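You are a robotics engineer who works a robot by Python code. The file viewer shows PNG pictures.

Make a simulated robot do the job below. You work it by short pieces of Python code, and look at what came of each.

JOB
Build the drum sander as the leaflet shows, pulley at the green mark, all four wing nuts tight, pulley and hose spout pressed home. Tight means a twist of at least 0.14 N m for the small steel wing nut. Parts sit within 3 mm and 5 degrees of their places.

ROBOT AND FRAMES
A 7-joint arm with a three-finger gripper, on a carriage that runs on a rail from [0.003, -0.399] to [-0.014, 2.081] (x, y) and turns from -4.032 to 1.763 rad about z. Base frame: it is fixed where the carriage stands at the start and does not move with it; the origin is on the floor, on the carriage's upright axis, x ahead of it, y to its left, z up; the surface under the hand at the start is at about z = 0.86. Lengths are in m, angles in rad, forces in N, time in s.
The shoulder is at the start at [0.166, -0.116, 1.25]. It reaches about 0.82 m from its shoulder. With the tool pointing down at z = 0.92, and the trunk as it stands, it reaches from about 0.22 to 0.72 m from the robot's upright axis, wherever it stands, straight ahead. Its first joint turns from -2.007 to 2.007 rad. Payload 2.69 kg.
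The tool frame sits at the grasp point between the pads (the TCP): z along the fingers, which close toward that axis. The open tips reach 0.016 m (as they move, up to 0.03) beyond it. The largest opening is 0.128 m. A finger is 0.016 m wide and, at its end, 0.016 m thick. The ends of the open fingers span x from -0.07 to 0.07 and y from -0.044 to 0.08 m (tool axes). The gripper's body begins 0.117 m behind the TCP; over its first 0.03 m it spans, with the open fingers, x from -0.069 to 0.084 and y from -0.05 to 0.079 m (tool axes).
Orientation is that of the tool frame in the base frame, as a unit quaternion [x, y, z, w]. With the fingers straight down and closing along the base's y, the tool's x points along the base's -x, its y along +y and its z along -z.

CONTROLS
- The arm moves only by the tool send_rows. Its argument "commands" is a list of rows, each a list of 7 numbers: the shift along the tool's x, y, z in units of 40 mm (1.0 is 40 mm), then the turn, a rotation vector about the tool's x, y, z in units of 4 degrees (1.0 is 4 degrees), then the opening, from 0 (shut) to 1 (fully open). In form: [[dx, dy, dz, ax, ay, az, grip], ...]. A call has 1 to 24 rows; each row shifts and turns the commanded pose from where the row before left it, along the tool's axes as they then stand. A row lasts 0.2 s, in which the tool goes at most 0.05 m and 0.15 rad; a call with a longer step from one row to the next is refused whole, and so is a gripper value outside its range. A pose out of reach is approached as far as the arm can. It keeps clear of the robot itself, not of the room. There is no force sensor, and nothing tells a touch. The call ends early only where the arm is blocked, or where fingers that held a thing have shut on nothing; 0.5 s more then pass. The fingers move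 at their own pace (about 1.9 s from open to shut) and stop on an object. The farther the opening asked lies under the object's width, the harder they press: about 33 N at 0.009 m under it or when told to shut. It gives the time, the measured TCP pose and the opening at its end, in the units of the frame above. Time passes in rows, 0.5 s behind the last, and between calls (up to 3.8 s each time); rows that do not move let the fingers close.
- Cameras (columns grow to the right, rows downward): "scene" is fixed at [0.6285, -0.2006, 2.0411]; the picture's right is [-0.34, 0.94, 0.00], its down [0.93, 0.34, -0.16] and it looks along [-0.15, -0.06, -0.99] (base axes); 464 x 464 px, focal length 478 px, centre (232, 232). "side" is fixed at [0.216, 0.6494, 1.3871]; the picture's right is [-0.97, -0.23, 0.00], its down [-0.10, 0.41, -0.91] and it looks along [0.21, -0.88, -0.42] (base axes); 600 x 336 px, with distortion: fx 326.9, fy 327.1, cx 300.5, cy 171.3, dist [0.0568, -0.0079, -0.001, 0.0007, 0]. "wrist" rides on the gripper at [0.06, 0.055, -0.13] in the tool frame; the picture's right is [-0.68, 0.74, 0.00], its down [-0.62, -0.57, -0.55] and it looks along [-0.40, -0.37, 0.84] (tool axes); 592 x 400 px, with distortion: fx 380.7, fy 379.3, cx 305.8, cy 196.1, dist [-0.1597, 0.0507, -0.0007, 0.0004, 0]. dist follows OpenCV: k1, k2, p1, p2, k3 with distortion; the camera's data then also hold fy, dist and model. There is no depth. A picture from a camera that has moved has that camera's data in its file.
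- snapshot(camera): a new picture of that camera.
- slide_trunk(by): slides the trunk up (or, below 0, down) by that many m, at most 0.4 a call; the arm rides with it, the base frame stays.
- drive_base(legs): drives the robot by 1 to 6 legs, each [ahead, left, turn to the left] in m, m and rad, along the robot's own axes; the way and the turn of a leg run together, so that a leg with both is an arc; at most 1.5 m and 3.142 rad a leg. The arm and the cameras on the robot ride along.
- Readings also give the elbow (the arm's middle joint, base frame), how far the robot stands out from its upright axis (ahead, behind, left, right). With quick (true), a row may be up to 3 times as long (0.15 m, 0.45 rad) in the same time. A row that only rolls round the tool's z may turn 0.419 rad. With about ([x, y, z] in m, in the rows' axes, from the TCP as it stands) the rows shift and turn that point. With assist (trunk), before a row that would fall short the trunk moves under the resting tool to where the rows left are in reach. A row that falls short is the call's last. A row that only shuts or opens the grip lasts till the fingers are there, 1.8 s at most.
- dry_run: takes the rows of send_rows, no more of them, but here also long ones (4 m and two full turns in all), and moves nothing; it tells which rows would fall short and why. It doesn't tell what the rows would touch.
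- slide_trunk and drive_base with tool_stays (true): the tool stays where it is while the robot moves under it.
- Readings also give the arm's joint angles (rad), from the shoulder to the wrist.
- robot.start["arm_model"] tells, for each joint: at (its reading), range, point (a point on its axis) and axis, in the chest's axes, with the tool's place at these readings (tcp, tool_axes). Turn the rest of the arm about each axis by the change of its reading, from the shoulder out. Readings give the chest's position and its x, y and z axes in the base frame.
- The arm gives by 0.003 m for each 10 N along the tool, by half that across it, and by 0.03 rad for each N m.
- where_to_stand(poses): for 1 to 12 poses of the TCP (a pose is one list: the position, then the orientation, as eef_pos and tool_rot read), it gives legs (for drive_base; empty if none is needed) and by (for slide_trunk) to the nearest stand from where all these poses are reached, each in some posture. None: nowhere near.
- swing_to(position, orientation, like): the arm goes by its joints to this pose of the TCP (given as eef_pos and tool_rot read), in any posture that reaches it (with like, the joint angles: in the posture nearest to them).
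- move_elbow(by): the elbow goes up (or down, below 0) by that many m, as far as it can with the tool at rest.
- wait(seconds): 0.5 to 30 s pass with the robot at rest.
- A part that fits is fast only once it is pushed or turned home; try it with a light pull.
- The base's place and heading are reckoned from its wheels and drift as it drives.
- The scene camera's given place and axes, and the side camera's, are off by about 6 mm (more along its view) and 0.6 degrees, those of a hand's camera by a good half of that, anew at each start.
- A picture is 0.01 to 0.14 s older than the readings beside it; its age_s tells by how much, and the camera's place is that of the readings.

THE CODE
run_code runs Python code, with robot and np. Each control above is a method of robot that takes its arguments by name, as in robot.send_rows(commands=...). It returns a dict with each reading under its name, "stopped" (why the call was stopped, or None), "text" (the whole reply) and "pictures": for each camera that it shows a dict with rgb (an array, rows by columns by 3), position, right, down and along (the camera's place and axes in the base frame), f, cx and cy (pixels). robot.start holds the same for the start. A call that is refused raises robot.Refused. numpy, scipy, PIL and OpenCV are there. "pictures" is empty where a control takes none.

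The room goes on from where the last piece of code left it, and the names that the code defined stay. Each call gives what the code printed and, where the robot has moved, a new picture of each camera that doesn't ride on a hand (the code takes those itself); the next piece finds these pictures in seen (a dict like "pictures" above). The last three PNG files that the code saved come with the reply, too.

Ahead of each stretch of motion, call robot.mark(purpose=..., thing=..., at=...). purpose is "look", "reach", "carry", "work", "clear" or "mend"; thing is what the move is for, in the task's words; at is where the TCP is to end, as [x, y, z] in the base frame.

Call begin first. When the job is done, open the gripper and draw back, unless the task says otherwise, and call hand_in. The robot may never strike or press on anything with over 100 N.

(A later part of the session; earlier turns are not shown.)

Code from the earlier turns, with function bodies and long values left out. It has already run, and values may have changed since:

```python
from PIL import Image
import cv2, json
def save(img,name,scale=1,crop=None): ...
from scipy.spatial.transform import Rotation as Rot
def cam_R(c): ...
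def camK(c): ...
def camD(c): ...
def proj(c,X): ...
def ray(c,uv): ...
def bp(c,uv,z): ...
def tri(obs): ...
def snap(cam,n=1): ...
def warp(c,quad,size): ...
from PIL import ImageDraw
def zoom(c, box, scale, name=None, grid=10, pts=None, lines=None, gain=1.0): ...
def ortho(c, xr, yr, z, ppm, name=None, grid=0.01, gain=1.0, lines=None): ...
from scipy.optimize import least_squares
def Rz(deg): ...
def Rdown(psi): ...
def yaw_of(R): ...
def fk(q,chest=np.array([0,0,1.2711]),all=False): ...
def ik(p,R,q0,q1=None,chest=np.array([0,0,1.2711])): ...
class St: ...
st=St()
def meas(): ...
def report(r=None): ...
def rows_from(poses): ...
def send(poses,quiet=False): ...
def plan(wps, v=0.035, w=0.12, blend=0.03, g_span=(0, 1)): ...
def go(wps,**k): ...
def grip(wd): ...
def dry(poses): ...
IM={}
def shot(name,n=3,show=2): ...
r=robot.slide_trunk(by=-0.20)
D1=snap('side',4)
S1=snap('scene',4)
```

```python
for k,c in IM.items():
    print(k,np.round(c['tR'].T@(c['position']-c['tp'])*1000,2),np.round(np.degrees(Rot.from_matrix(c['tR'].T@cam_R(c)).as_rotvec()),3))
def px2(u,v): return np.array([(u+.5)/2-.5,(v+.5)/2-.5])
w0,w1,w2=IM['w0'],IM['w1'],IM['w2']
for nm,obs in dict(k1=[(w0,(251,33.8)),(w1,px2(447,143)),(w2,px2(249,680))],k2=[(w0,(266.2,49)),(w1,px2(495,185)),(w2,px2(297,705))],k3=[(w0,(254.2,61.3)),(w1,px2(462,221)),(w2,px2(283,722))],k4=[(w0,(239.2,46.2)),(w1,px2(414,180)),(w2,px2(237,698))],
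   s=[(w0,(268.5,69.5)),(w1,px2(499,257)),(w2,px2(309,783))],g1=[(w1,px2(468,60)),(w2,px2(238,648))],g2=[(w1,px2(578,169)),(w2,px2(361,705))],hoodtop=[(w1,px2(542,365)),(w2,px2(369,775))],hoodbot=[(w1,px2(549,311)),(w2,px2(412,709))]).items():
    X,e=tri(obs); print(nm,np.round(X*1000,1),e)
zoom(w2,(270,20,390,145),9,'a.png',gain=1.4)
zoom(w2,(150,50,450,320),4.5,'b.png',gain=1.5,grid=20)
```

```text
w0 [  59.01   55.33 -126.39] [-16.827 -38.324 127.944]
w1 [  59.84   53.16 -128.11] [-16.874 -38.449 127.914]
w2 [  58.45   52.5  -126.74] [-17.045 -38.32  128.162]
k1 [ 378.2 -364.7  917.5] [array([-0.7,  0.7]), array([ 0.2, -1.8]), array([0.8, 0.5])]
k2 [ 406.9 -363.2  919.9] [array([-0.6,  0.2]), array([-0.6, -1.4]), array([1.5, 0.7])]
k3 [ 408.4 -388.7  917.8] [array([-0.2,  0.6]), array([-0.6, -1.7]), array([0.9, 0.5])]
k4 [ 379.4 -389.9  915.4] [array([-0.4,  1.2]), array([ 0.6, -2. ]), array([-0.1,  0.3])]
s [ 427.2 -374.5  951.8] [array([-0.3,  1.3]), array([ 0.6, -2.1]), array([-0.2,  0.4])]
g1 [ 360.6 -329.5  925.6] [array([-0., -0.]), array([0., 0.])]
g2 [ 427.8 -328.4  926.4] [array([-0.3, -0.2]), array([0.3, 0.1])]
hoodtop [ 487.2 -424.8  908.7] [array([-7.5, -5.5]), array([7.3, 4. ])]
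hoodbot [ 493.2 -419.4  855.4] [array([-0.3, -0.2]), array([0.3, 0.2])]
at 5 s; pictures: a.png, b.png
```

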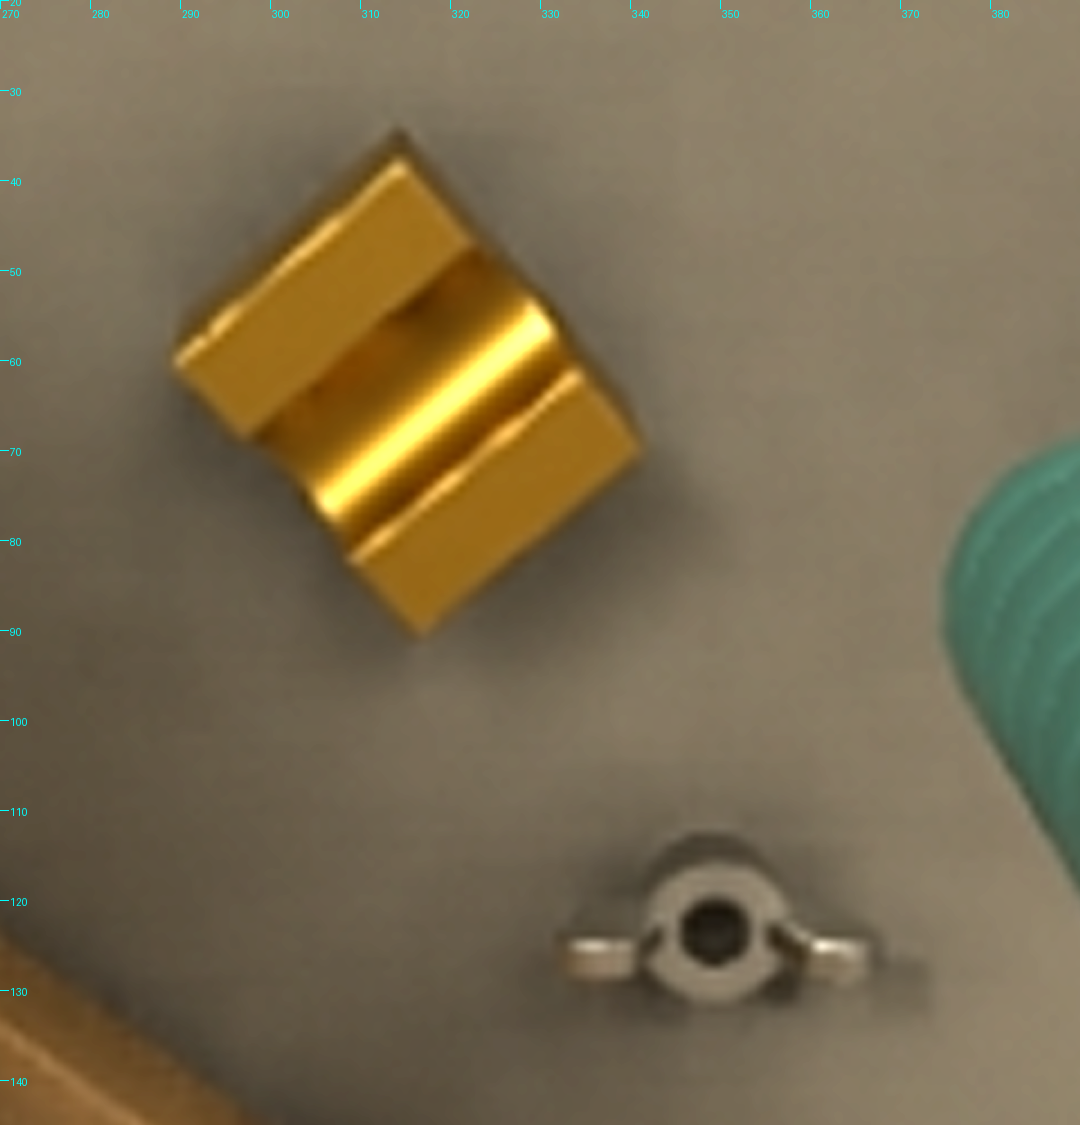

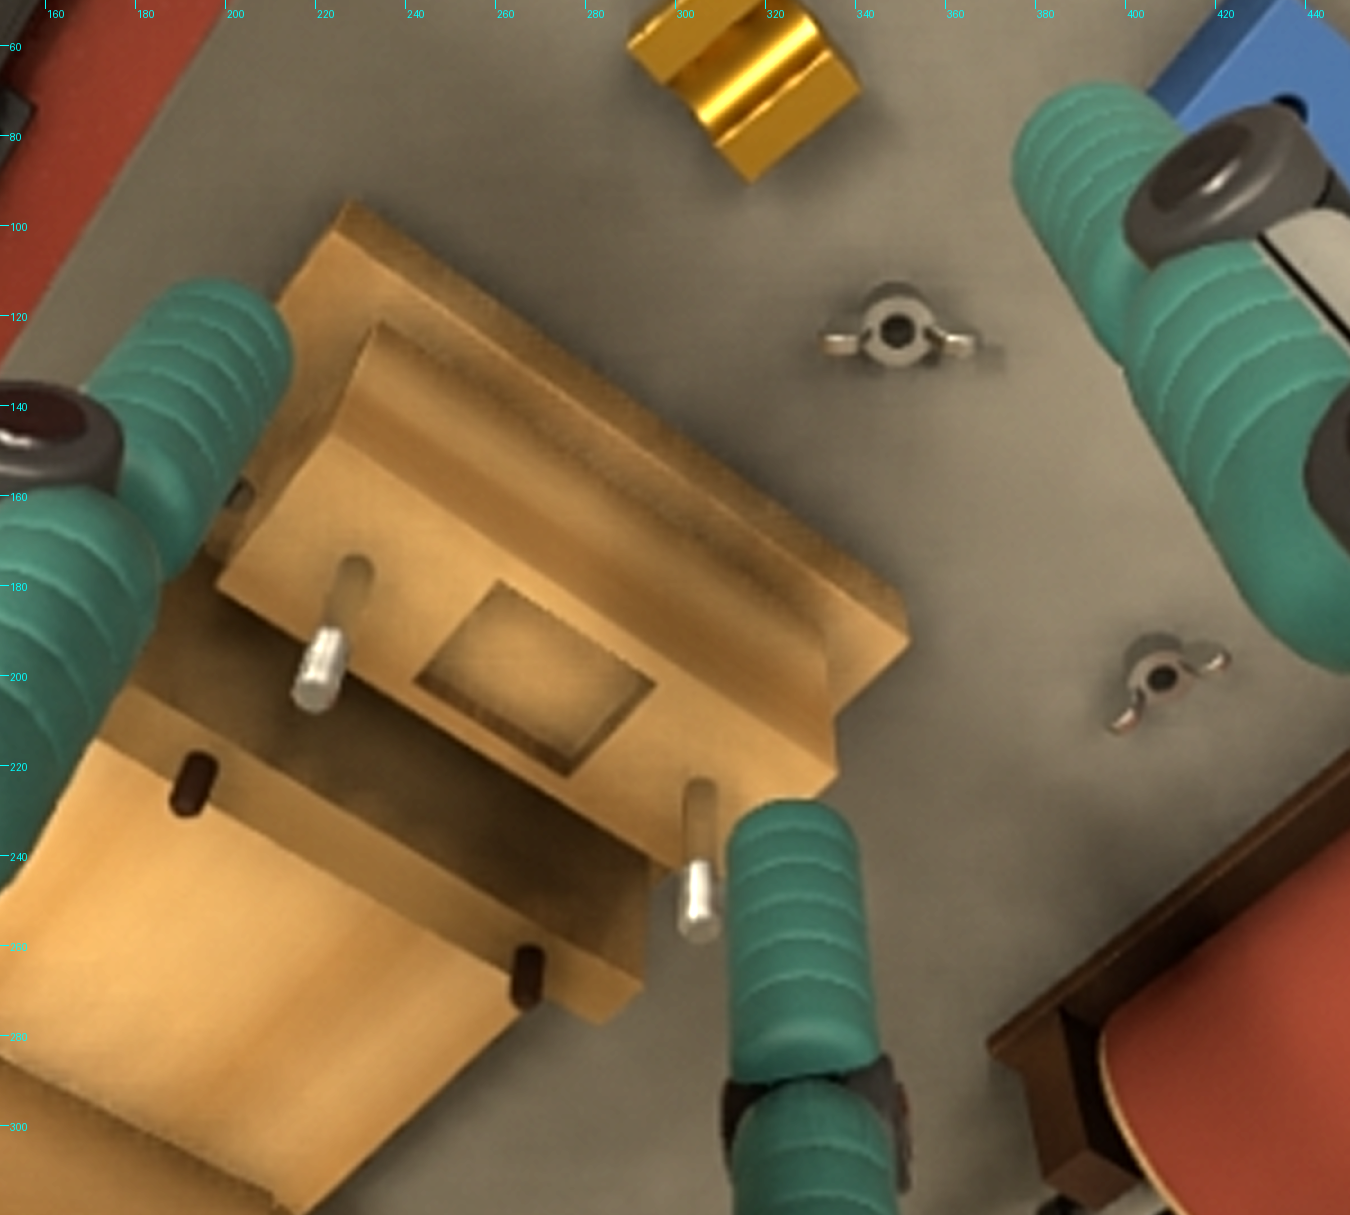

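```python
from scipy.ndimage import map_coordinates, gaussian_filter1d
# nominal hand camera in the tool frame (mm)
T_CT=np.array([59.1,53.7,-127.1]); R_CT=Rot.from_rotvec([-16.915,-38.364,128.007],degrees=True).as_matrix()
def rv(a,b,c): return cv2.Rodrigues(np.radians([a,b,c]).astype(float))[0]
def rz(d):
    a=np.radians(d); return np.array([[np.cos(a),-np.sin(a),0],[np.sin(a),np.cos(a),0],[0,0,1]])
def cross(a,b): return np.array([a[1]*b[2]-a[2]*b[1],a[2]*b[0]-a[0]*b[2],a[0]*b[1]-a[1]*b[0]])
def unit(a): return a/np.sqrt(a@a)
class Geo:
    def __init__(s,eye): s.eye=eye; s.F=[]; s.kind=[]; s.tag=[]; s.occ=[]; s.R=np.eye(3); s.t=np.zeros(3); s.name=''; s.mute=False
    def frame(s,R,t,name,mute=False): s.R=R; s.t=np.asarray(t,float); s.name=name; s.mute=mute
    def W(s,p): return s.R@np.asarray(p,float)+s.t
    def add(s,F,k,tag):
        if not s.mute: s.F.append(F); s.kind.append(k); s.tag.append(s.name+'.'+tag)
    def seg(s,a,b,tag=''):
        A=s.W(a); s.add((A,s.W(b)-A,np.zeros(3)),0,tag)
    def poly(s,pts,tag='',closed=True):
        for i in range(len(pts)-(0 if closed else 1)): s.seg(pts[i],pts[(i+1)%len(pts)],tag+str(i))
    def circ(s,c,r,tag='',ax=2):
        s.add((s.W(c),s.R[:,(ax+1)%3]*r,s.R[:,(ax+2)%3]*r),1,tag)
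    def sil(s,a,b,r,tag=''):
        A,B=s.W(a),s.W(b); d=unit(B-A); e=s.eye-A; e=e-(e@d)*d; L=np.sqrt(e@e); e=e/L; n=cross(d,e); ca=min(r/L,.999); sa=np.sqrt(1-ca*ca)
        for sg in (1,-1): s.add((A+r*(ca*e+sg*sa*n),B-A,np.zeros(3)),0,tag+'sil')
    def ocyl(s,a,b,r): s.occ.append(('c',s.W(a),s.W(b),r,s.name))
    def obox(s,lo,hi): s.occ.append(('b',s.R,s.t,np.array(lo,float),np.array(hi,float),s.name))
    def rect(s,x0,x1,y0,y1,z,tag=''): s.poly([(x0,y0,z),(x1,y0,z),(x1,y1,z),(x0,y1,z)],tag)
    def box(s,lo,hi,tag='',bottom=True,vert=True,top=True):
        if top: s.rect(lo[0],hi[0],lo[1],hi[1],hi[2],tag+'top')
        if bottom: s.rect(lo[0],hi[0],lo[1],hi[1],lo[2],tag+'bot')
        if vert:
            for x in (lo[0],hi[0]):
                for y in (lo[1],hi[1]): s.seg((x,y,lo[2]),(x,y,hi[2]),tag+'vert')
        s.obox(lo,hi)
    def visible(s,X,names):
        D=s.eye-X; L=np.linalg.norm(D,axis=1); D=D/L[:,None]; vis=np.ones(len(X),bool)
        for o in s.occ:
            if o[0]=='b':
                x=(X-o[2])@o[1]; d=D@o[1]; d=np.where(np.abs(d)<1e-9,1e-9,d)
                t1=(o[3]+.05-x)/d; t2=(o[4]-.05-x)/d; tn=np.minimum(t1,t2).max(1); tf=np.maximum(t1,t2).min(1)
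            else:
                ax=o[2]-o[1]; H=np.linalg.norm(ax); ax=ax/H; x=X-o[1]; xa=x@ax; da=D@ax; da=np.where(np.abs(da)<1e-9,1e-9,da)
                xp=x-xa[:,None]*ax; dp=D-da[:,None]*ax; a=(dp*dp).sum(1)+1e-12; b=(xp*dp).sum(1); c=(xp*xp).sum(1)-(o[3]-.05)**2
                disc=b*b-a*c; sq=np.sqrt(np.maximum(disc,0)); t1=(.05-xa)/da; t2=(H-.05-xa)/da
                tn=np.maximum((-b-sq)/a,np.minimum(t1,t2)); tf=np.minimum((-b+sq)/a,np.maximum(t1,t2))
            hit=(tf>tn)&(tf>0)&(tn<L)
            if o[-1].endswith('*'): hit&=(names!=o[-1][:-1])
            vis&=~hit
        return vis
PM=dict(hx=0,hy=0,hz=0,ha=0,hb=0,hc=0,fr=8.0,ff=3.0)
def tipz(w): return 30-65+np.sqrt(65**2-(w/2+8-31.7)**2)
def reg(k):
    c=IM[k]
    for a in 'xyzabc': PM.setdefault(k+'.'+a,0.)
    if 'w' in c:
        for i in range(3): PM.setdefault(k+'.r%d'%i,c['w']*500+8)
        PM.setdefault(k+'.tip',tipz(c['w']*1000))
    c['R0']=cam_R(c); c['p0']=np.array(c['position'])*1000; c['img']=c['rgb'].astype(np.float32)
def poses(p,k):
    c=IM[k]; dR=rv(p[k+'.a'],p[k+'.b'],p[k+'.c']); dt=np.array([p[k+'.x'],p[k+'.y'],p[k+'.z']])
    if 'w' not in c: return dR@c['R0'],c['p0']+dt,None,None
    Rt=c['R0']@R_CT.T; tt=c['p0']-Rt@T_CT+dt; Rt=dR@Rt
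    return Rt@rv(p['ha'],p['hb'],p['hc'])@R_CT, tt+Rt@(T_CT+[p['hx'],p['hy'],p['hz']]),Rt,tt
def fcam(k,p=None):
    p=p or PM; R,t,_,_=poses(p,k); c=dict(IM[k]); c.update(position=t,right=R[:,0],down=R[:,1],along=R[:,2]); return c   # in mm
def pj(c,R,t,X):
    Xc=(X-t)@R; z=np.maximum(Xc[:,2],1); x=Xc[:,0]/z; y=Xc[:,1]/z
    k1,k2,p1,p2,k3=camD(c); r2=x*x+y*y; rad=1+k1*r2+k2*r2*r2
    return np.stack([c['f']*(x*rad+2*p1*x*y+p2*(r2+2*x*x))+c['cx'],c.get('fy',c['f'])*(y*rad+p1*(r2+2*y*y)+2*p2*x*y)+c['cy']],-1)
def m_fingers(g,p,k,Rt,tt,mute=True):
    tip=p[k+'.tip']; fr=p['fr']; ff=p['ff']
    for i,a in enumerate((90,210,330)):
        r=p[k+'.r%d'%i]; g.frame(Rt@rz(a),tt,'f%d'%i,mute)
        if not mute:
            g.sil((r,0,tip-24),(r,0,tip-ff),fr)
            e=g.R.T@(g.eye-g.t); a0=np.arctan2(e[1],e[0]-r); pts=[]
            for th in a0+np.radians(np.linspace(-72,72,9)):
                u=np.array([np.cos(th),np.sin(th),0]); C=np.array([r,0,tip-ff])+(fr-ff)*u; n=unit(cross(np.array([-u[1],u[0],0]),e-C)); n=n*np.sign(n@u); pts.append(C+ff*n)
            g.poly(pts,'tip',closed=False)
        g.name='f%d*'%i; g.ocyl((r,0,tip-36),(r,0,tip+.3),fr+1.0)
        g.name='ff'; g.ocyl((r,0,tip-80),(r,0,tip-36),11); g.ocyl((r+7,-12,tip-36),(r+7,12,tip-36),9); g.ocyl((r+7,-13,tip-80),(r+7,13,tip-80),10); g.ocyl((r,0,tip-78),(32,0,-120),12)
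def build(scene,p,k):
    R,t,Rt,tt=poses(p,k); g=Geo(t); scene(g,p,k,Rt,tt); return g,R,t
def samples(scene,p,k,step=2.5,skip=()):
    c=IM[k]; g,R,t=build(scene,p,k); F=np.array(g.F); idx=[];A=[];B=[];dA=[];dB=[]
    for i,(C,U,V) in enumerate(F):
        if any(s in k+':'+g.tag[i] for s in skip): continue
        if g.kind[i]==0:
            L=np.linalg.norm(np.diff(pj(c,R,t,np.array([C,C+U])),axis=0)); n=int(np.clip(L/step,1,40)); m=min(.3,1.5/max(L,1e-6)); s=m+(1-2*m)*(np.arange(n)+.5)/n
            if L<2.5: continue
            A+=list(s); B+=[0]*n; dA+=[1]*n; dB+=[0]*n
        else:
            L=6*np.linalg.norm(U)*c['f']/np.linalg.norm(C-t); n=int(np.clip(L/step,12,90)); s=np.arange(n)/n*2*np.pi
            A+=list(np.cos(s)); B+=list(np.sin(s)); dA+=list(-np.sin(s)); dB+=list(np.cos(s))
        idx+=[i]*n
    idx,A,B,dA,dB=map(np.array,(idx,A,B,dA,dB))
    X=F[idx,0]+A[:,None]*F[idx,1]+B[:,None]*F[idx,2]; uv=pj(c,R,t,X)
    tg=pj(c,R,t,X+1e-3*(dA[:,None]*F[idx,1]+dB[:,None]*F[idx,2]))-uv; tg/=np.linalg.norm(tg,axis=1)[:,None]+1e-12
    H,W_=c['rgb'].shape[:2]; Xc=(X-t)@R
    ok=(uv[:,0]>3)&(uv[:,0]<W_-4)&(uv[:,1]>3)&(uv[:,1]<H-4)&(Xc[:,2]>20)&(np.hypot(Xc[:,0],Xc[:,1])<1.3*Xc[:,2])&g.visible(X,np.array([g.tag[i].split('.')[0] for i in idx]))
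    return dict(idx=idx[ok],A=A[ok],B=B[ok],uv=uv[ok],tg=tg[ok],tag=np.array(g.tag)[idx[ok]])
def search(k,S,rng,thr=3.0):
    img=IM[k]['img']; n=np.stack([-S['tg'][:,1],S['tg'][:,0]],1); ds=np.arange(-rng-1.5,rng+1.51,.25)
    prof=0
    for o in (-1,0,1):
        Q=S['uv'][:,None,:]+ds[None,:,None]*n[:,None,:]+o*S['tg'][:,None,:]
        prof=prof+cv2.remap(img,Q[...,0].astype(np.float32),Q[...,1].astype(np.float32),cv2.INTER_CUBIC,borderMode=cv2.BORDER_REPLICATE)/3
    G=np.linalg.norm(gaussian_filter1d(prof,2,axis=1,order=1),axis=2)*4
    pk=np.zeros_like(G,bool); pk[:,1:-1]=(G[:,1:-1]>=G[:,:-2])&(G[:,1:-1]>G[:,2:]); pk&=(np.abs(ds)<=rng)[None]
    sc=np.where(pk,np.minimum(G,25)*np.exp(-.5*(ds/(.7*rng))**2),0); j=np.clip(sc.argmax(1),1,len(ds)-2); i=np.arange(len(j))
    a,b,c_=G[i,j-1],G[i,j],G[i,j+1]; d=ds[j]+.25*np.clip(.5*(a-c_)/(a-2*b+c_-1e-9),-1,1)
    ok=(sc.max(1)>0)&(b>thr); T={q:v[ok] for q,v in S.items()}; T['n']=n[ok]; T['m']=(S['uv']+d[:,None]*n)[ok]; T['wt']=np.clip(b[ok]/12,0,1); return T
def fit(scene,keys,free,rngs=(4,2.5,1.5,1.5),skip=(),pts=None,extra=None,verbose=True,sig=0.6):
    # free: name -> sigma or (mean, sigma)
    names=list(free); mu=np.array([free[n][0] if isinstance(free[n],tuple) else PM[n] for n in names],float); sg=np.array([free[n][1] if isinstance(free[n],tuple) else free[n] for n in names],float)
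    def res_im(p,k,T):
        g,R,t=build(scene,p,k); F=np.array(g.F)[T['idx']]
        return ((pj(IM[k],R,t,F[:,0]+T['A'][:,None]*F[:,1]+T['B'][:,None]*F[:,2])-T['m'])*T['n']).sum(1)
    for rng in rngs:
        TT={k:search(k,samples(scene,PM,k,skip=skip),rng) for k in keys}; Js=[];rs=[];ws=[]
        for k in keys:
            r0=res_im(PM,k,TT[k]); J=np.zeros((len(r0),len(names)))
            for j,nm in enumerate(names):
                if '.' in nm and nm.split('.')[0] in IM and nm.split('.')[0]!=k: continue
                v=PM[nm]; PM[nm]=v+.01; J[:,j]=(res_im(PM,k,TT[k])-r0)/.01; PM[nm]=v
            Js.append(J); rs.append(r0); ws.append(TT[k]['wt'])
        J=np.vstack(Js); r0=np.concatenate(rs); w0_=np.concatenate(ws); x=np.array([PM[n] for n in names],float); dx=np.zeros(len(x))
        He=0; ge=0
        if extra:
            e0=np.array(extra(PM)); Je=np.zeros((len(e0),len(names)))
            for j,nm in enumerate(names):
                v=PM[nm]; PM[nm]=v+.01; Je[:,j]=(np.array(extra(PM))-e0)/.01; PM[nm]=v
            He=Je.T@Je; ge=Je.T@e0
        for it in range(15):
            r=r0+J@dx; s=max(.35,rng*.6**it); w=w0_**2/(1+(r/s)**2)/sig**2
            H=J.T@(w[:,None]*J)+np.diag(1/sg**2)+He; dx=-np.linalg.solve(H,J.T@(w*r0)+(x-mu)/sg**2+ge)
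        for nm,v in zip(names,x+dx): PM[nm]=float(v)
    sd=np.sqrt(np.diag(np.linalg.inv(H))); fit.T=TT; fit.sd=dict(zip(names,sd))
    for k in keys: TT[k]['r']=res_im(PM,k,TT[k])
    if verbose:
        print(' '.join('%s:n%d/%.2fpx'%(k,len(TT[k]['r']),np.median(np.abs(TT[k]['r']))) for k in keys))
        print('  '.join('%s=%.2f(%.2f)'%(n,PM[n],s) for n,s in zip(names,sd) if verbose is True or any(n.startswith(v) for v in verbose)))
def show(scene,k,box=None,scale=None,name='a.png',gain=1.4,skip=(),only=None,size=900):
    S=samples(scene,PM,k,step=1.5,skip=skip); c=IM[k]
    if box is None:
        u=S['uv'] if only is None else S['uv'][[any(t.startswith(o) for o in only) for t in S['tag']]]
        box=(int(u[:,0].min()-15),int(u[:,1].min()-15),int(u[:,0].max()+15),int(u[:,1].max()+15))
    scale=scale or min(12,size/max(box[2]-box[0],box[3]-box[1]))
    im=zoom(c,box,scale,gain=gain,grid=10 if scale>4.5 else 50); d=ImageDraw.Draw(im)
    for u in (S['uv']-box[:2])*scale: d.rectangle([u[0]-.5,u[1]-.5,u[0]+.5,u[1]+.5],fill=(0,255,255))
    if name: im.save(name)
    return im
def side_by_side(ims,name):
    W_=sum(i.width for i in ims); H=max(i.height for i in ims); o=Image.new('RGB',(W_,H)); x=0
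    for i in ims: o.paste(i,(x,0)); x+=i.width
    o.save(name)
for k in IM: reg(k)
def sc_f(g,p,k,Rt,tt): m_fingers(g,p,k,Rt,tt,False)
show(sc_f,'w1',(0,0,592,400),2,'a.png'); show(sc_f,'w2',(0,0,592,400),2,'b.png');
```

```text
at 5 s; pictures: a.png, b.png
```

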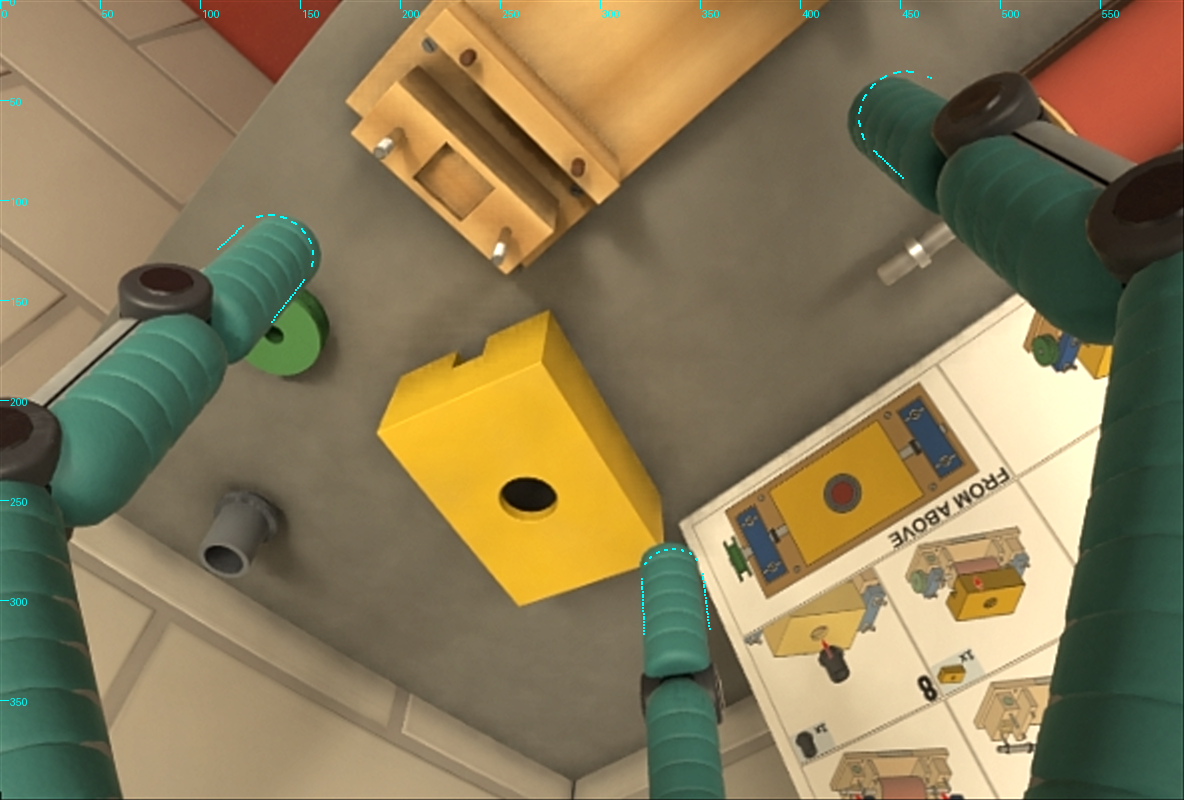

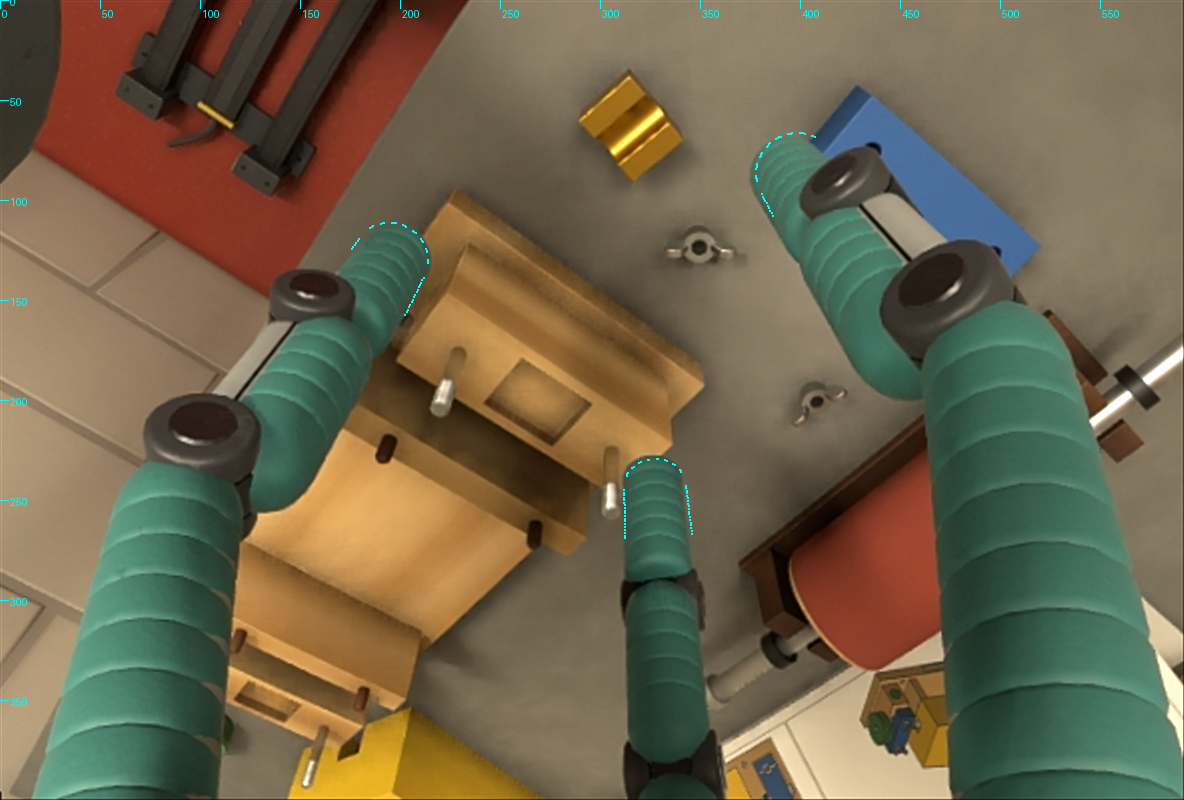

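```python
PM.update(zt=860,Bx=393,By=-250,Byaw=0,Bw=65,Bl=150,Bh=15,Py=126,Pw=52,Pl=17,Ph=57,Kx=15,Ky=12.5,Kd=6,Sx=34,Sr=3,Sh=90,Wy=77,Ww=55,Wl=7,Wh=55,Gx=34,Gy=77,Gr=3,Gh=67)
def Bp(p,x,y,z): return rz(p['Byaw'])@np.array([x,y,z],float)+[p['Bx'],p['By'],p['zt']]
def m_base(g,p,mute=False,pocket=(1,-1),studs=True,pegs=True):
    g.frame(rz(p['Byaw']),[p['Bx'],p['By'],p['zt']],'base',mute)
    g.box((-p['Bw'],-p['Bl'],0),(p['Bw'],p['Bl'],p['Bh']),'plate')
    for s in (1,-1):
        y=s*p['Py']; n='L' if s>0 else 'R'
        g.box((-p['Pw'],y-p['Pl'],p['Bh']),(p['Pw'],y+p['Pl'],p['Ph']),'ped'+n,bottom=False)
        if s in pocket: g.rect(-p['Kx'],p['Kx'],y-p['Ky'],y+p['Ky'],p['Ph'],'pocket'+n)
        yw=s*p['Wy']; g.box((-p['Ww'],yw-p['Wl'],p['Bh']),(p['Ww'],yw+p['Wl'],p['Wh']),'wall'+n,bottom=False)
        for e in (1,-1):
            m=n+('f' if e>0 else 'n')
            if studs:
                a,b=(e*p['Sx'],y,p['Ph']),(e*p['Sx'],y,p['Sh']); g.sil(a,b,p['Sr'],'stud'+m); g.circ(a,p['Sr'],'stud'+m+'foot'); arc_far(g,b,p['Sr'],'stud'+m+'top'); g.ocyl(a,b,p['Sr'])
            if pegs:
                a,b=(e*p['Gx'],s*p['Gy'],p['Wh']),(e*p['Gx'],s*p['Gy'],p['Gh']); g.sil(a,b,p['Gr'],'peg'+m); g.circ(a,p['Gr'],'peg'+m+'foot'); arc_far(g,b,p['Gr'],'peg'+m+'top'); g.ocyl(a,b,p['Gr'])
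def arc_far(g,c,r,tag):
    g.circ(c,r,tag); e=g.R.T@(g.eye-g.t)-c; e[2]=0; e=unit(e)*r   # hide the near half
    g.ocyl(np.array(c)+e*1.0+[0,0,-.1],np.array(c)+e*1.0+[0,0,.2],r*1.3)
def ptfit(obs,free):
    names=list(free); mu=np.array([free[n][0] if isinstance(free[n],tuple) else PM[n] for n in names],float); sg=np.array([free[n][1] if isinstance(free[n],tuple) else free[n] for n in names],float)
    def f(x):
        p=dict(PM); p.update(zip(names,x)); r=[]
        for k,fn,uv in obs:
            R,t,_,_=poses(p,k); r+=list(pj(IM[k],R,t,fn(p)[None])[0]-uv)
        return np.r_[np.array(r)/.7,(x-mu)/sg]
    s=least_squares(f,[PM[n] for n in names],loss='soft_l1'); PM.update(zip(names,map(float,s.x)))
    print(np.round(np.linalg.norm(s.fun[:2*len(obs)].reshape(-1,2),axis=1)*.7,1)); print('  '.join('%s=%.1f'%(n,PM[n]) for n in names))
K=lambda s,a,b:(lambda p:Bp(p,a*p['Kx'],s*p['Py']+b*p['Ky'],p['Ph']))
PE=lambda s,a,b,top=1:(lambda p:Bp(p,a*p['Pw'],s*p['Py']+b*p['Pl'],p['Ph'] if top else p['Bh']))
ST=lambda s,a:(lambda p:Bp(p,a*p['Sx'],s*p['Py'],p['Sh']))
PG=lambda s,a:(lambda p:Bp(p,a*p['Gx'],s*p['Gy'],p['Gh']))
PL=lambda a,b,top=1:(lambda p:Bp(p,a*p['Bw'],b*p['Bl'],p['Bh']*top))
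WA=lambda s,a,b:(lambda p:Bp(p,a*p['Ww'],s*p['Wy']+b*p['Wl'],p['Wh']))
z45=lambda u,v:np.array([150+u/4.5,50+v/4.5])
obs=[('w2',K(1,-1,1),z45(499,579)),('w2',K(1,1,1),z45(657,685)),('w2',K(1,1,-1),z45(568,779)),('w2',K(1,-1,-1),z45(413,680)),('w2',ST(1,-1),z45(316,693)),('w2',ST(1,1),z45(700,926)),('w2',PG(1,-1),z45(187,802)),('w2',PG(1,1),z45(526,997)),
('w2',PE(1,-1,-1),z45(216,584)),('w2',PE(1,-1,1),z45(331,433)),('w2',PE(1,1,1),z45(839,773)),('w2',PE(1,-1,1,0),z45(376,323)),('w2',PL(-1,1),z45(330,230)),('w2',PL(-1,1,0),z45(351,198)),('w2',PL(1,1),z45(911,641)),('w2',WA(1,1,1),z45(643,988)),('w2',WA(1,1,-1),z45(601,1026)),
('w2',K(-1,-1,1),px2(249,680)),('w2',K(-1,1,1),px2(297,705)),('w2',K(-1,1,-1),px2(283,722)),('w2',K(-1,-1,-1),px2(237,698)),('w2',ST(-1,1),px2(309,783)),('w2',PG(-1,-1),px2(238,648)),('w2',PG(-1,1),px2(361,705)),
('w1',K(-1,-1,1),px2(447,143)),('w1',K(-1,1,1),px2(495,185)),('w1',K(-1,1,-1),px2(462,221)),('w1',K(-1,-1,-1),px2(414,180)),('w1',ST(-1,-1),px2(381,152)),('w1',ST(-1,1),px2(499,258)),('w1',PE(-1,-1,1),px2(398,82)),('w1',PE(-1,-1,-1),px2(352,133)),('w1',PE(-1,1,-1),px2(509,274)),('w1',PE(-1,1,1),px2(556,233)),('w1',PG(-1,-1),px2(468,60)),('w1',PG(-1,1),px2(578,169)),('w1',PL(-1,-1),px2(346,102)),('w1',WA(-1,1,1),px2(621,186)),('w1',WA(-1,1,-1),px2(601,204)),
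('w0',K(-1,-1,1),(251,33.8)),('w0',K(-1,1,1),(266.2,49)),('w0',K(-1,1,-1),(254.2,61.3)),('w0',K(-1,-1,-1),(239.2,46.2)),('w0',ST(-1,-1),(231.5,33.3)),('w0',ST(-1,1),(268.5,69.5))]
def fr_pose(keys,s=0.9,a=0.1): return {k+'.'+q:(0,s if q in 'xyz' else a) for k in keys for q in 'xyzabc'}
FR_HE={**{q:(0,3) for q in ('hx','hy','hz')},**{q:(0,.35) for q in ('ha','hb','hc')}}
BASEP='Bx By Byaw Bw Bl Bh Py Pw Pl Ph Kx Ky Sx Sh Wy Ww Wl Wh Gx Gy Gh'.split()
ptfit(obs,{**{n:20 for n in BASEP},'zt':(860,5),**fr_pose(['w0','w1','w2']),**FR_HE})
def fr_fing(keys): return {**{k+'.r%d'%i:3 for k in keys for i in range(3)},**{k+'.tip':3 for k in keys}}
def ex_fing(keys):
    def e(p):
        r=[]
        for k in keys:
            r+=[(p[k+'.r0']-p[k+'.r1'])/.1,(p[k+'.r0']-p[k+'.r2'])/.1,(p[k+'.r0']-IM[k]['w']*500-8)/1.0]
        return r
    return e
def sc_fb(g,p,k,Rt,tt): m_fingers(g,p,k,Rt,tt,False); m_base(g,p)
ks=['w0','w1','w2']
fit(sc_f,ks,{**FR_HE,**fr_fing(ks),'fr':.3,'ff':2},rngs=(7,4,2.5,1.5),extra=ex_fing(ks))
ptfit(obs,{**{n:20 for n in BASEP},'zt':(860,5),**fr_pose(['w0','w1','w2'])})
fit(sc_fb,ks,{**FR_HE,**fr_fing(ks),'fr':.3,'ff':2,**{n:5 for n in BASEP},'Sr':.5,'Gr':.5,'zt':(860,5),**fr_pose(ks)},rngs=(2.5,2,1.5,1.5),extra=ex_fing(ks))
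show(sc_fb,'w1',(80,0,480,330),3,'a.png'); show(sc_fb,'w2',(100,50,450,400),3.5,'b.png');
```

```text
[0.8 0.3 0.6 0.6 0.2 0.4 0.2 0.9 0.3 0.9 0.2 0.9 0.4 0.3 0.3 0.2 0.1 0.8
 3.1 1.3 1.5 0.5 1.3 0.3 0.5 1.5 0.1 1.2 0.2 0.4 0.4 0.1 0.6 1.2 0.4 0.4
 0.4 0.1 0.2 0.3 0.5 0.6 0.5 0.9 1.4]
Bx=393.3  By=-252.5  Byaw=0.5  Bw=64.4  Bl=149.7  Bh=16.8  Py=124.7  Pw=49.8  Pl=16.6  Ph=60.8  Kx=15.2  Ky=12.1  Sx=34.1  Sh=94.2  Wy=75.3  Ww=55.1  Wl=6.5  Wh=60.9  Gx=33.8  Gy=75.5  Gh=70.9  zt=858.3  w0.x=0.4  w0.y=-0.5  w0.z=0.2  w0.a=-0.0  w0.b=-0.0  w0.c=0.0  w1.x=-0.6  w1.y=0.8  w1.z=-0.4  w1.a=0.0  w1.b=0.0  w1.c=-0.0  w2.x=0.2  w2.y=-0.1  w2.z=0.2  w2.a=-0.0  w2.b=0.0  w2.c=0.0  hx=-0.2  hy=0.3  hz=-0.6  ha=0.2  hb=-0.0  hc=-0.1
w0:n94/0.17px w1:n94/0.17px w2:n80/0.11px
hx=-0.09(0.56)  hy=1.34(0.64)  hz=-3.14(1.81)  ha=-0.08(0.18)  hb=0.32(0.12)  hc=0.03(0.06)  w0.r0=71.87(0.51)  w0.r1=71.89(0.51)  w0.r2=71.88(0.51)  w1.r0=71.79(0.51)  w1.r1=71.79(0.51)  w1.r2=71.81(0.51)  w2.r0=50.17(0.36)  w2.r1=50.16(0.37)  w2.r2=50.24(0.36)  w0.tip=17.09(1.53)  w1.tip=17.09(1.53)  w2.tip=28.17(1.56)  fr=7.84(0.06)  ff=1.99(1.07)
[0.8 0.3 0.6 0.6 0.5 0.3 0.2 0.8 0.2 0.8 0.4 0.9 0.4 0.2 0.6 0.1 0.1 1.
 3.3 1.5 1.4 0.6 1.1 0.2 0.6 1.6 0.1 1.2 0.3 0.4 0.4 0.2 0.7 1.1 0.3 0.4
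 0.3 0.1 0.2 0.2 0.6 0.6 0.4 0.8 1.4]
Bx=391.3  By=-250.3  Byaw=0.3  Bw=64.8  Bl=149.1  Bh=17.0  Py=124.0  Pw=49.9  Pl=16.6  Ph=61.5  Kx=15.2  Ky=12.1  Sx=34.1  Sh=95.1  Wy=74.6  Ww=55.3  Wl=6.5  Wh=61.1  Gx=33.8  Gy=74.9  Gh=71.8  zt=858.4  w0.x=1.2  w0.y=-0.7  w0.z=0.2  w0.a=-0.0  w0.b=-0.1  w0.c=0.0  w1.x=-0.6  w1.y=1.3  w1.z=-0.5  w1.a=0.0  w1.b=0.0  w1.c=-0.0  w2.x=-0.2  w2.y=-0.2  w2.z=0.3  w2.a=-0.0  w2.b=-0.0  w2.c=0.0
w0:n348/0.09px w1:n446/0.08px w2:n613/0.11px
hx=0.26(0.47)  hy=1.65(0.49)  hz=-1.71(1.68)  ha=0.04(0.10)  hb=0.19(0.07)  hc=0.03(0.04)  w0.r0=71.90(0.50)  w0.r1=71.93(0.51)  w0.r2=71.90(0.50)  w1.r0=71.82(0.50)  w1.r1=71.83(0.51)  w1.r2=71.83(0.50)  w2.r0=50.17(0.35)  w2.r1=50.16(0.36)  w2.r2=50.23(0.35)  w0.tip=17.52(1.49)  w1.tip=17.55(1.49)  w2.tip=28.47(1.51)  fr=7.84(0.06)  ff=0.97(0.93)  Bx=391.40(0.73)  By=-250.50(0.82)  Byaw=0.38(0.07)  Bw=64.89(0.23)  Bl=149.65(0.54)  Bh=15.84(0.36)  Py=124.73(0.44)  Pw=49.81(0.18)  Pl=16.96(0.07)  Ph=61.50(0.52)  Kx=15.65(0.09)  Ky=12.46(0.08)  Sx=33.95(0.14)  Sh=96.18(0.66)  Wy=75.78(0.31)  Ww=54.89(0.22)  Wl=6.96(0.05)  Wh=61.31(0.52)  Gx=33.97(0.15)  Gy=75.87(0.32)  Gh=72.66(0.60)  Sr=2.67(0.07)  Gr=2.73(0.10)  zt=858.59(2.12)  w0.x=0.48(0.68)  w0.y=-0.70(0.71)  w0.z=0.23(0.79)  w0.a=-0.07(0.09)  w0.b=-0.08(0.08)  w0.c=-0.00(0.08)  w1.x=-0.52(0.61)  w1.y=0.64(0.67)  w1.z=-0.93(0.62)  w1.a=0.04(0.09)  w1.b=-0.02(0.08)  w1.c=-0.06(0.07)  w2.x=0.03(0.63)  w2.y=0.07(0.77)  w2.z=0.74(0.71)  w2.a=-0.01(0.08)  w2.b=0.02(0.08)  w2.c=0.06(0.07)
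at 5 s; pictures: a.png, b.png
```

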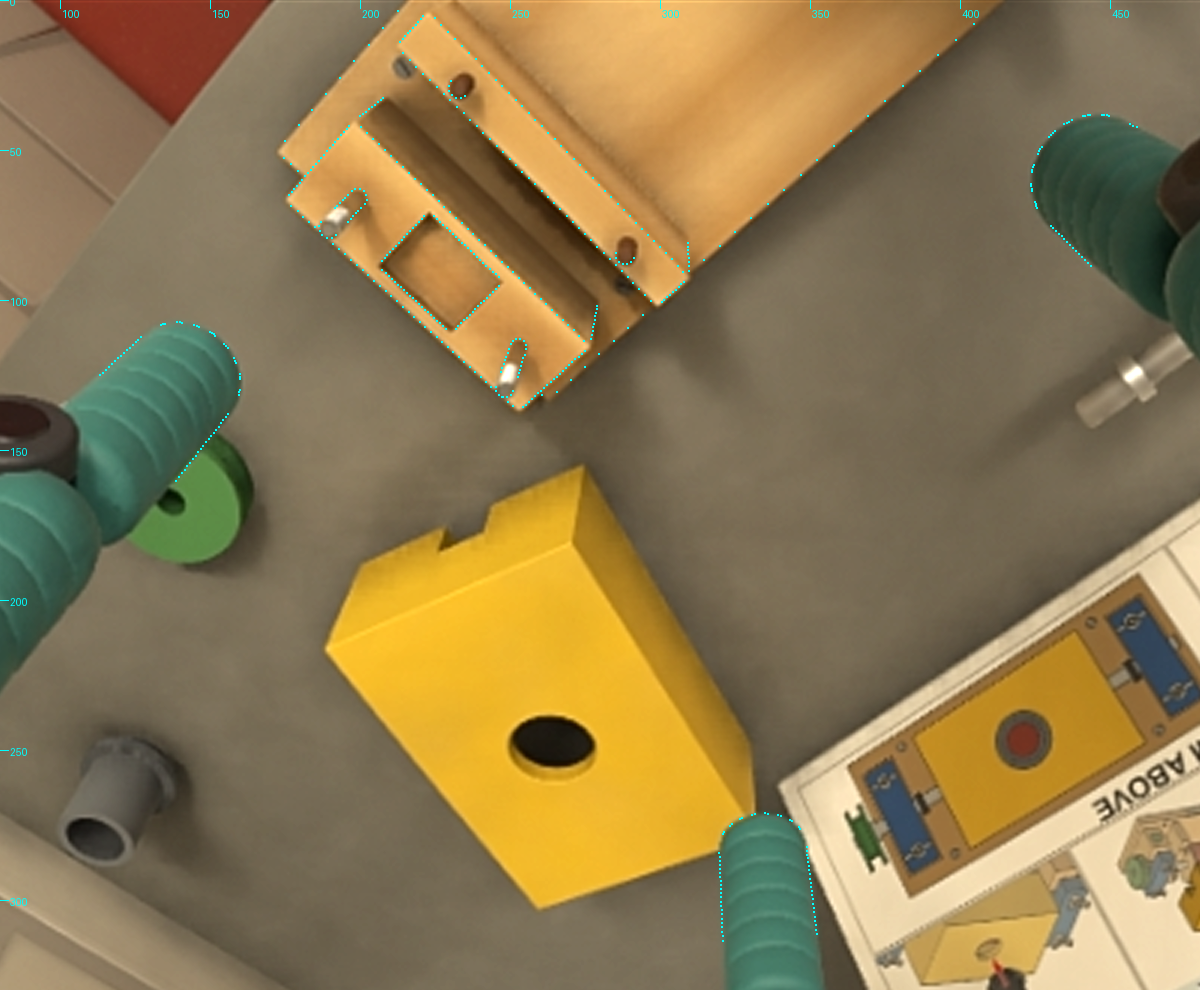

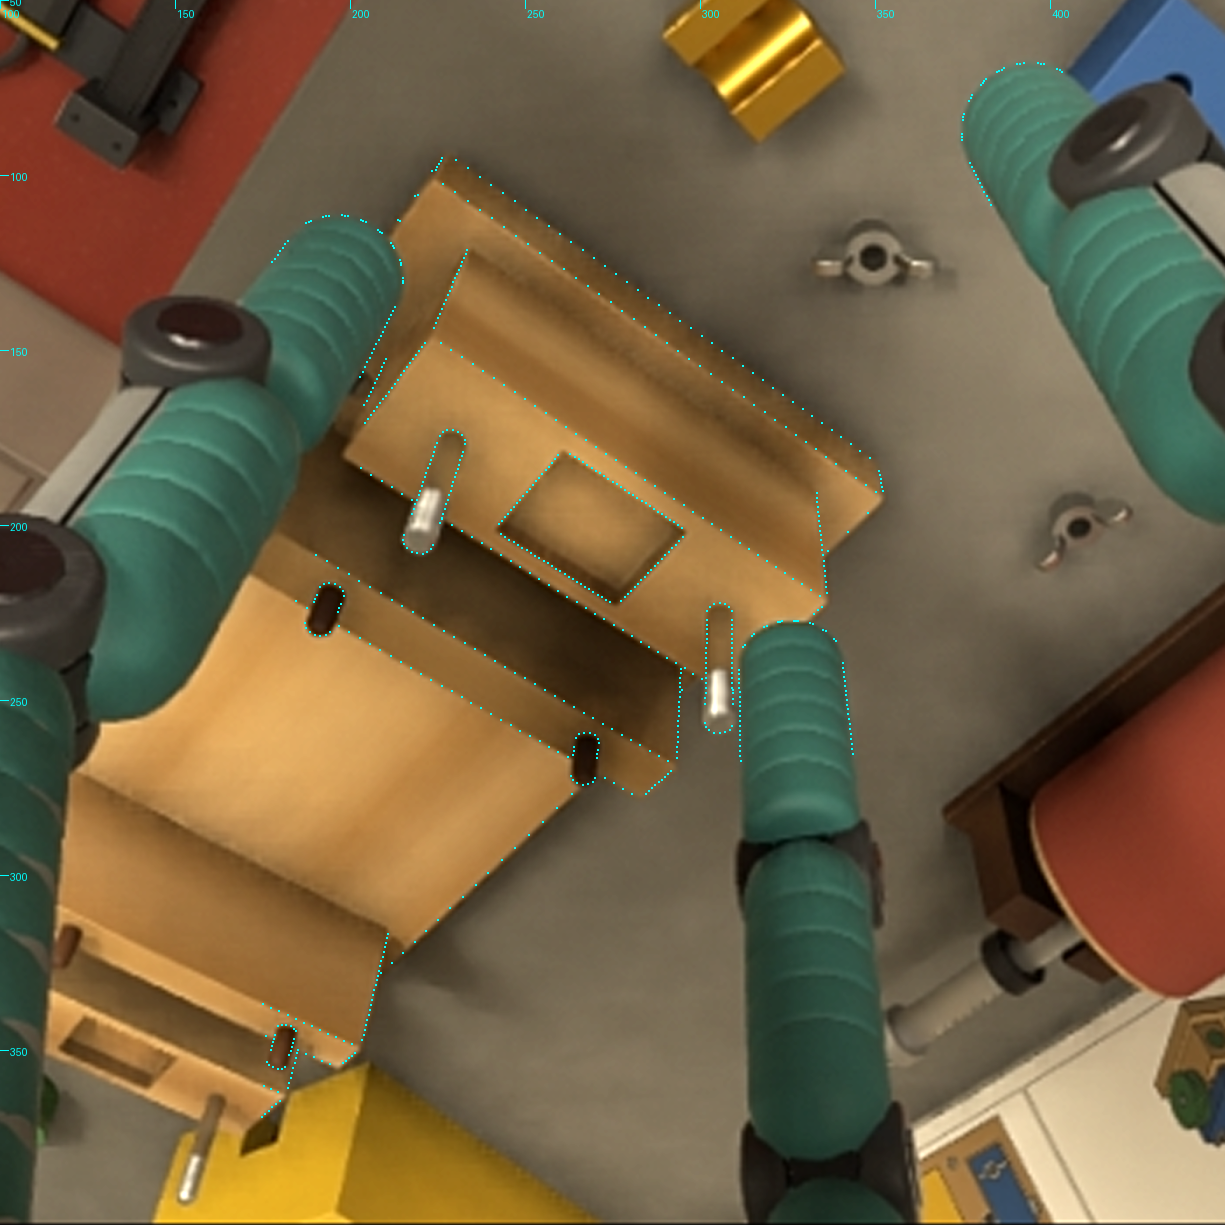

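```python
def m_fingers(g,p,k,Rt,tt,mute=True):
    if Rt is None: return
    tip=p[k+'.tip']; fr=p['fr']; ff=p['ff']
    for i,a in enumerate((90,210,330)):
        r=p[k+'.r%d'%i]; g.frame(Rt@rz(a),tt,'f%d'%i,mute)
        if not mute:
            g.sil((r,0,tip-24),(r,0,tip-ff),fr)
            e=g.R.T@(g.eye-g.t); a0=np.arctan2(e[1],e[0]-r); pts=[]
            for th in a0+np.radians(np.linspace(-72,72,9)):
                u=np.array([np.cos(th),np.sin(th),0]); C=np.array([r,0,tip-ff])+(fr-ff)*u; n=unit(cross(np.array([-u[1],u[0],0]),e-C)); n=n*np.sign(n@u); pts.append(C+ff*n)
            g.poly(pts,'tip',closed=False)
        g.name='f%d*'%i; g.ocyl((r,0,tip-36),(r,0,tip+.3),fr+0.8)
        g.name='ff'; g.ocyl((r,0,tip-78),(r,0,tip-38),10); g.ocyl((r+7,-11,tip-36),(r+7,11,tip-36),8); g.ocyl((r+8,-11,tip-78),(r+8,11,tip-78),8); g.ocyl((r,0,tip-78),(36,0,-120),9.5)
def m_bearing(g,p,R,t,name,mute=False,bottom=True):
    g.frame(R,t,name,mute); a,b,h,r=p['ba'],p['bb'],p['bh'],p['br']
    for s in (1,-1):
        g.poly([(s*r,-b,h),(s*a,-b,h),(s*a,b,h),(s*r,b,h)],'top')
        g.poly([(r*np.cos(t_),s*b,h-p['bg']*np.sin(t_)) for t_ in np.linspace(0,np.pi,9)],'groove',closed=False)
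        g.obox((r if s>0 else -a,-b,0),(a if s>0 else -r,b,h))
        for e in (1,-1): g.seg((s*a,e*b,0),(s*a,e*b,h),'vert')
    if bottom: g.rect(-a,a,-b,b,0,'bot')
    g.obox((-a,-b,0),(a,b,h-p['bg']))
def m_cap(g,p,R,t,name,mute=False,holes=(1,-1)):
    g.frame(R,t,name,mute); a,b,h=p['ca'],p['cb'],p['ch']
    g.box((-a,-b,0),(a,b,h),bottom=False)
    for s in (1,-1):
        g.poly([(s*9,-b,0),(s*a,-b,0),(s*a,b,0),(s*9,b,0)],'bot',closed=False)
        if s in holes: g.circ((s*p['cx'],0,h),p['cr'],'hole')
def flat(p,n): return rz(p[n+'yaw']),np.array([p[n+'x'],p[n+'y'],p['zt']])
IM['S']=S1; IM['D']=D1; reg('S'); reg('D')
PM.update(Bw=65,Bl=150,Py=125,Pw=50,Pl=17,Sx=34,Wy=76,Ww=55,Wl=7,Gx=34,Gy=76,ff=2.5)
z9=lambda u,v:np.array([170+u/9,160+v/9]); z7=lambda u,v:np.array([180+u/7,130+v/7])
o2=[('S',PL(1,-1),z9(86,513)),('S',PL(1,1),z9(1112,882)),('S',PE(-1,1,-1),z9(115,443)),('S',PE(-1,-1,-1),z9(248,88)),('S',PE(1,1,1),z9(1122,802)),('S',PE(1,1,-1),z9(998,760)),
('D',ST(1,1),z7(770,430)),('D',ST(1,-1),z7(938,450)),('D',ST(-1,-1),z7(1031,209)),('D',ST(-1,1),z7(896,196)),('D',PL(1,1),z7(684,627)),('D',PL(-1,-1),z7(1094,342))]
PM.update(ba=15,bb=12,bh=16,br=6.2,bg=6,ca=48,cb=15,ch=18,cx=34,cr=3.6,b1x=363,b1y=-38,b1yaw=-9,b2x=558,b2y=128,b2yaw=-27,c1x=467,c1y=14,c1yaw=4,c2x=495,c2y=192,c2yaw=3)
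OB=lambda n,x,y,z:(lambda p:flat(p,n)[0]@np.array([x,y,z],float)+flat(p,n)[1])
s3=lambda u,v:np.array([(u+.5)/3-.5,(v+.5)/3-.5]); zb=lambda u,v:np.array([270+u/9,20+v/9])
o2+=[('S',OB('c1',-34,0,18),s3(1023,796)),('S',OB('c1',34,0,18),s3(1003,877)),('S',OB('c2',-34,0,18),s3(1224,905)),('S',OB('c2',34,0,18),s3(1204,988)),('D',OB('c1',34,0,18),z7(469,781)),('D',OB('c1',-34,0,18),z7(654,798)),('D',OB('c2',34,0,18),z7(149,1133)),('D',OB('c2',-34,0,18),z7(371,1162)),
('S',OB('b1',0,0,16),s3(990,696)),('S',OB('b2',0,0,16),s3(1114,993)),('w2',OB('b1',-15,-12,16),zb(172,362)),('w2',OB('b1',15,-12,16),zb(422,638)),('w2',OB('b1',15,12,16),zb(645,452)),('w2',OB('b1',-15,12,16),zb(400,160))]
OBP=[n+q for n in ('b1','b2','c1','c2') for q in ('x','y','yaw')]
ptfit(o2,{**fr_pose(['S','D'],7,.6),**{n:20 for n in OBP}})
def sc_all(g,p,k,Rt,tt):
    m_fingers(g,p,k,Rt,tt,False); m_base(g,p)
    for n in ('b1','b2'): m_bearing(g,p,*flat(p,n),n)
    for n in ('c1','c2'): m_cap(g,p,*flat(p,n),n)
    if k=='S': g.frame(np.eye(3),[0,0,0],'arm'); g.ocyl((421,-301,1110),(421,-301,1500),85)
def ex_open(p): return ex_fing(ks)(p)+[(p['w0.tip']-16)/.4,(p['w1.tip']-16)/.4,(p['w0.r0']-72)/.3]
BASEF='Bx By Byaw Bh Ph Kx Ky Sh Wh Gh Sr Gr'.split()
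fit(sc_all,ks+['S','D'],{**FR_HE,**fr_fing(ks),'fr':.3,**{n:3 for n in BASEF+OBP+'ba bb bh br ca cb ch cr'.split()},'zt':(860,5),**fr_pose(ks),**fr_pose(['S','D'],7,.6)},rngs=(2.5,2,1.5,1.2,1.2),extra=ex_open)
side_by_side([show(sc_all,'w2',only=['b1'],name=None,size=600),show(sc_all,'D',(185,225,320,315),6.5,name=None)],'a.png')
```

```text
[0.2 0.1 0.5 1.1 0.3 0.6 0.1 0.1 0.3 0.1 0.4 0.1 0.1 0.1 0.2 0.1 0.  0.2
 0.1 0.1 0.2 0.  0.4 0.5 0.6 0.4]
S.x=-0.8  S.y=0.7  S.z=1.4  S.a=0.1  S.b=-0.0  S.c=0.3  D.x=-2.4  D.y=0.4  D.z=-1.1  D.a=-0.0  D.b=0.2  D.c=-0.3  b1x=361.9  b1y=-38.2  b1yaw=-9.4  b2x=555.8  b2y=130.9  b2yaw=-27.0  c1x=465.5  c1y=15.6  c1yaw=4.7  c2x=493.4  c2y=194.5  c2yaw=3.5
w0:n345/0.08px w1:n442/0.09px w2:n862/0.11px S:n439/0.12px D:n604/0.16px
hx=0.13(0.28)  hy=1.69(0.29)  hz=-4.35(0.59)  ha=0.05(0.08)  hb=0.23(0.07)  hc=0.04(0.03)  w0.r0=71.94(0.25)  w0.r1=71.97(0.27)  w0.r2=71.93(0.26)  w1.r0=71.85(0.26)  w1.r1=71.87(0.27)  w1.r2=71.85(0.26)  w2.r0=50.21(0.19)  w2.r1=50.21(0.21)  w2.r2=50.26(0.19)  w0.tip=16.10(0.29)  w1.tip=16.08(0.29)  w2.tip=27.10(0.34)  fr=7.86(0.04)  Bx=391.30(0.58)  By=-250.62(0.57)  Byaw=0.39(0.07)  Bh=16.00(0.28)  Ph=61.80(0.27)  Kx=15.68(0.08)  Ky=12.49(0.07)  Sh=96.61(0.36)  Wh=61.69(0.28)  Gh=73.03(0.37)  Sr=2.67(0.06)  Gr=2.71(0.09)  b1x=361.77(0.60)  b1y=-38.02(0.59)  b1yaw=-9.52(0.35)  b2x=556.74(0.83)  b2y=129.54(0.78)  b2yaw=-27.41(1.69)  c1x=465.53(0.64)  c1y=15.23(0.60)  c1yaw=4.53(0.14)  c2x=493.97(0.82)  c2y=193.70(0.71)  c2yaw=3.55(0.30)  ba=14.97(0.08)  bb=11.90(0.08)  bh=14.28(0.45)  br=6.36(0.09)  ca=47.84(0.13)  cb=14.92(0.12)  ch=19.14(0.27)  cr=3.03(0.15)  zt=860.12(0.88)  w0.x=0.61(0.67)  w0.y=-0.81(0.68)  w0.z=0.35(0.71)  w0.a=-0.08(0.08)  w0.b=-0.10(0.08)  w0.c=0.00(0.08)  w1.x=-0.50(0.58)  w1.y=0.47(0.56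)  w1.z=-1.05(0.61)  w1.a=0.04(0.09)  w1.b=-0.03(0.08)  w1.c=-0.04(0.07)  w2.x=-0.21(0.56)  w2.y=0.60(0.55)  w2.z=0.60(0.60)  w2.a=-0.03(0.07)  w2.b=0.02(0.07)  w2.c=0.05(0.06)  S.x=0.22(4.43)  S.y=-0.07(4.03)  S.z=3.14(2.19)  S.a=0.14(0.20)  S.b=0.04(0.22)  S.c=0.14(0.10)  D.x=-0.94(2.27)  D.y=-1.41(1.22)  D.z=2.60(2.26)  D.a=0.09(0.10)  D.b=0.24(0.16)  D.c=-0.41(0.10)
at 5 s; pictures: a.png
```

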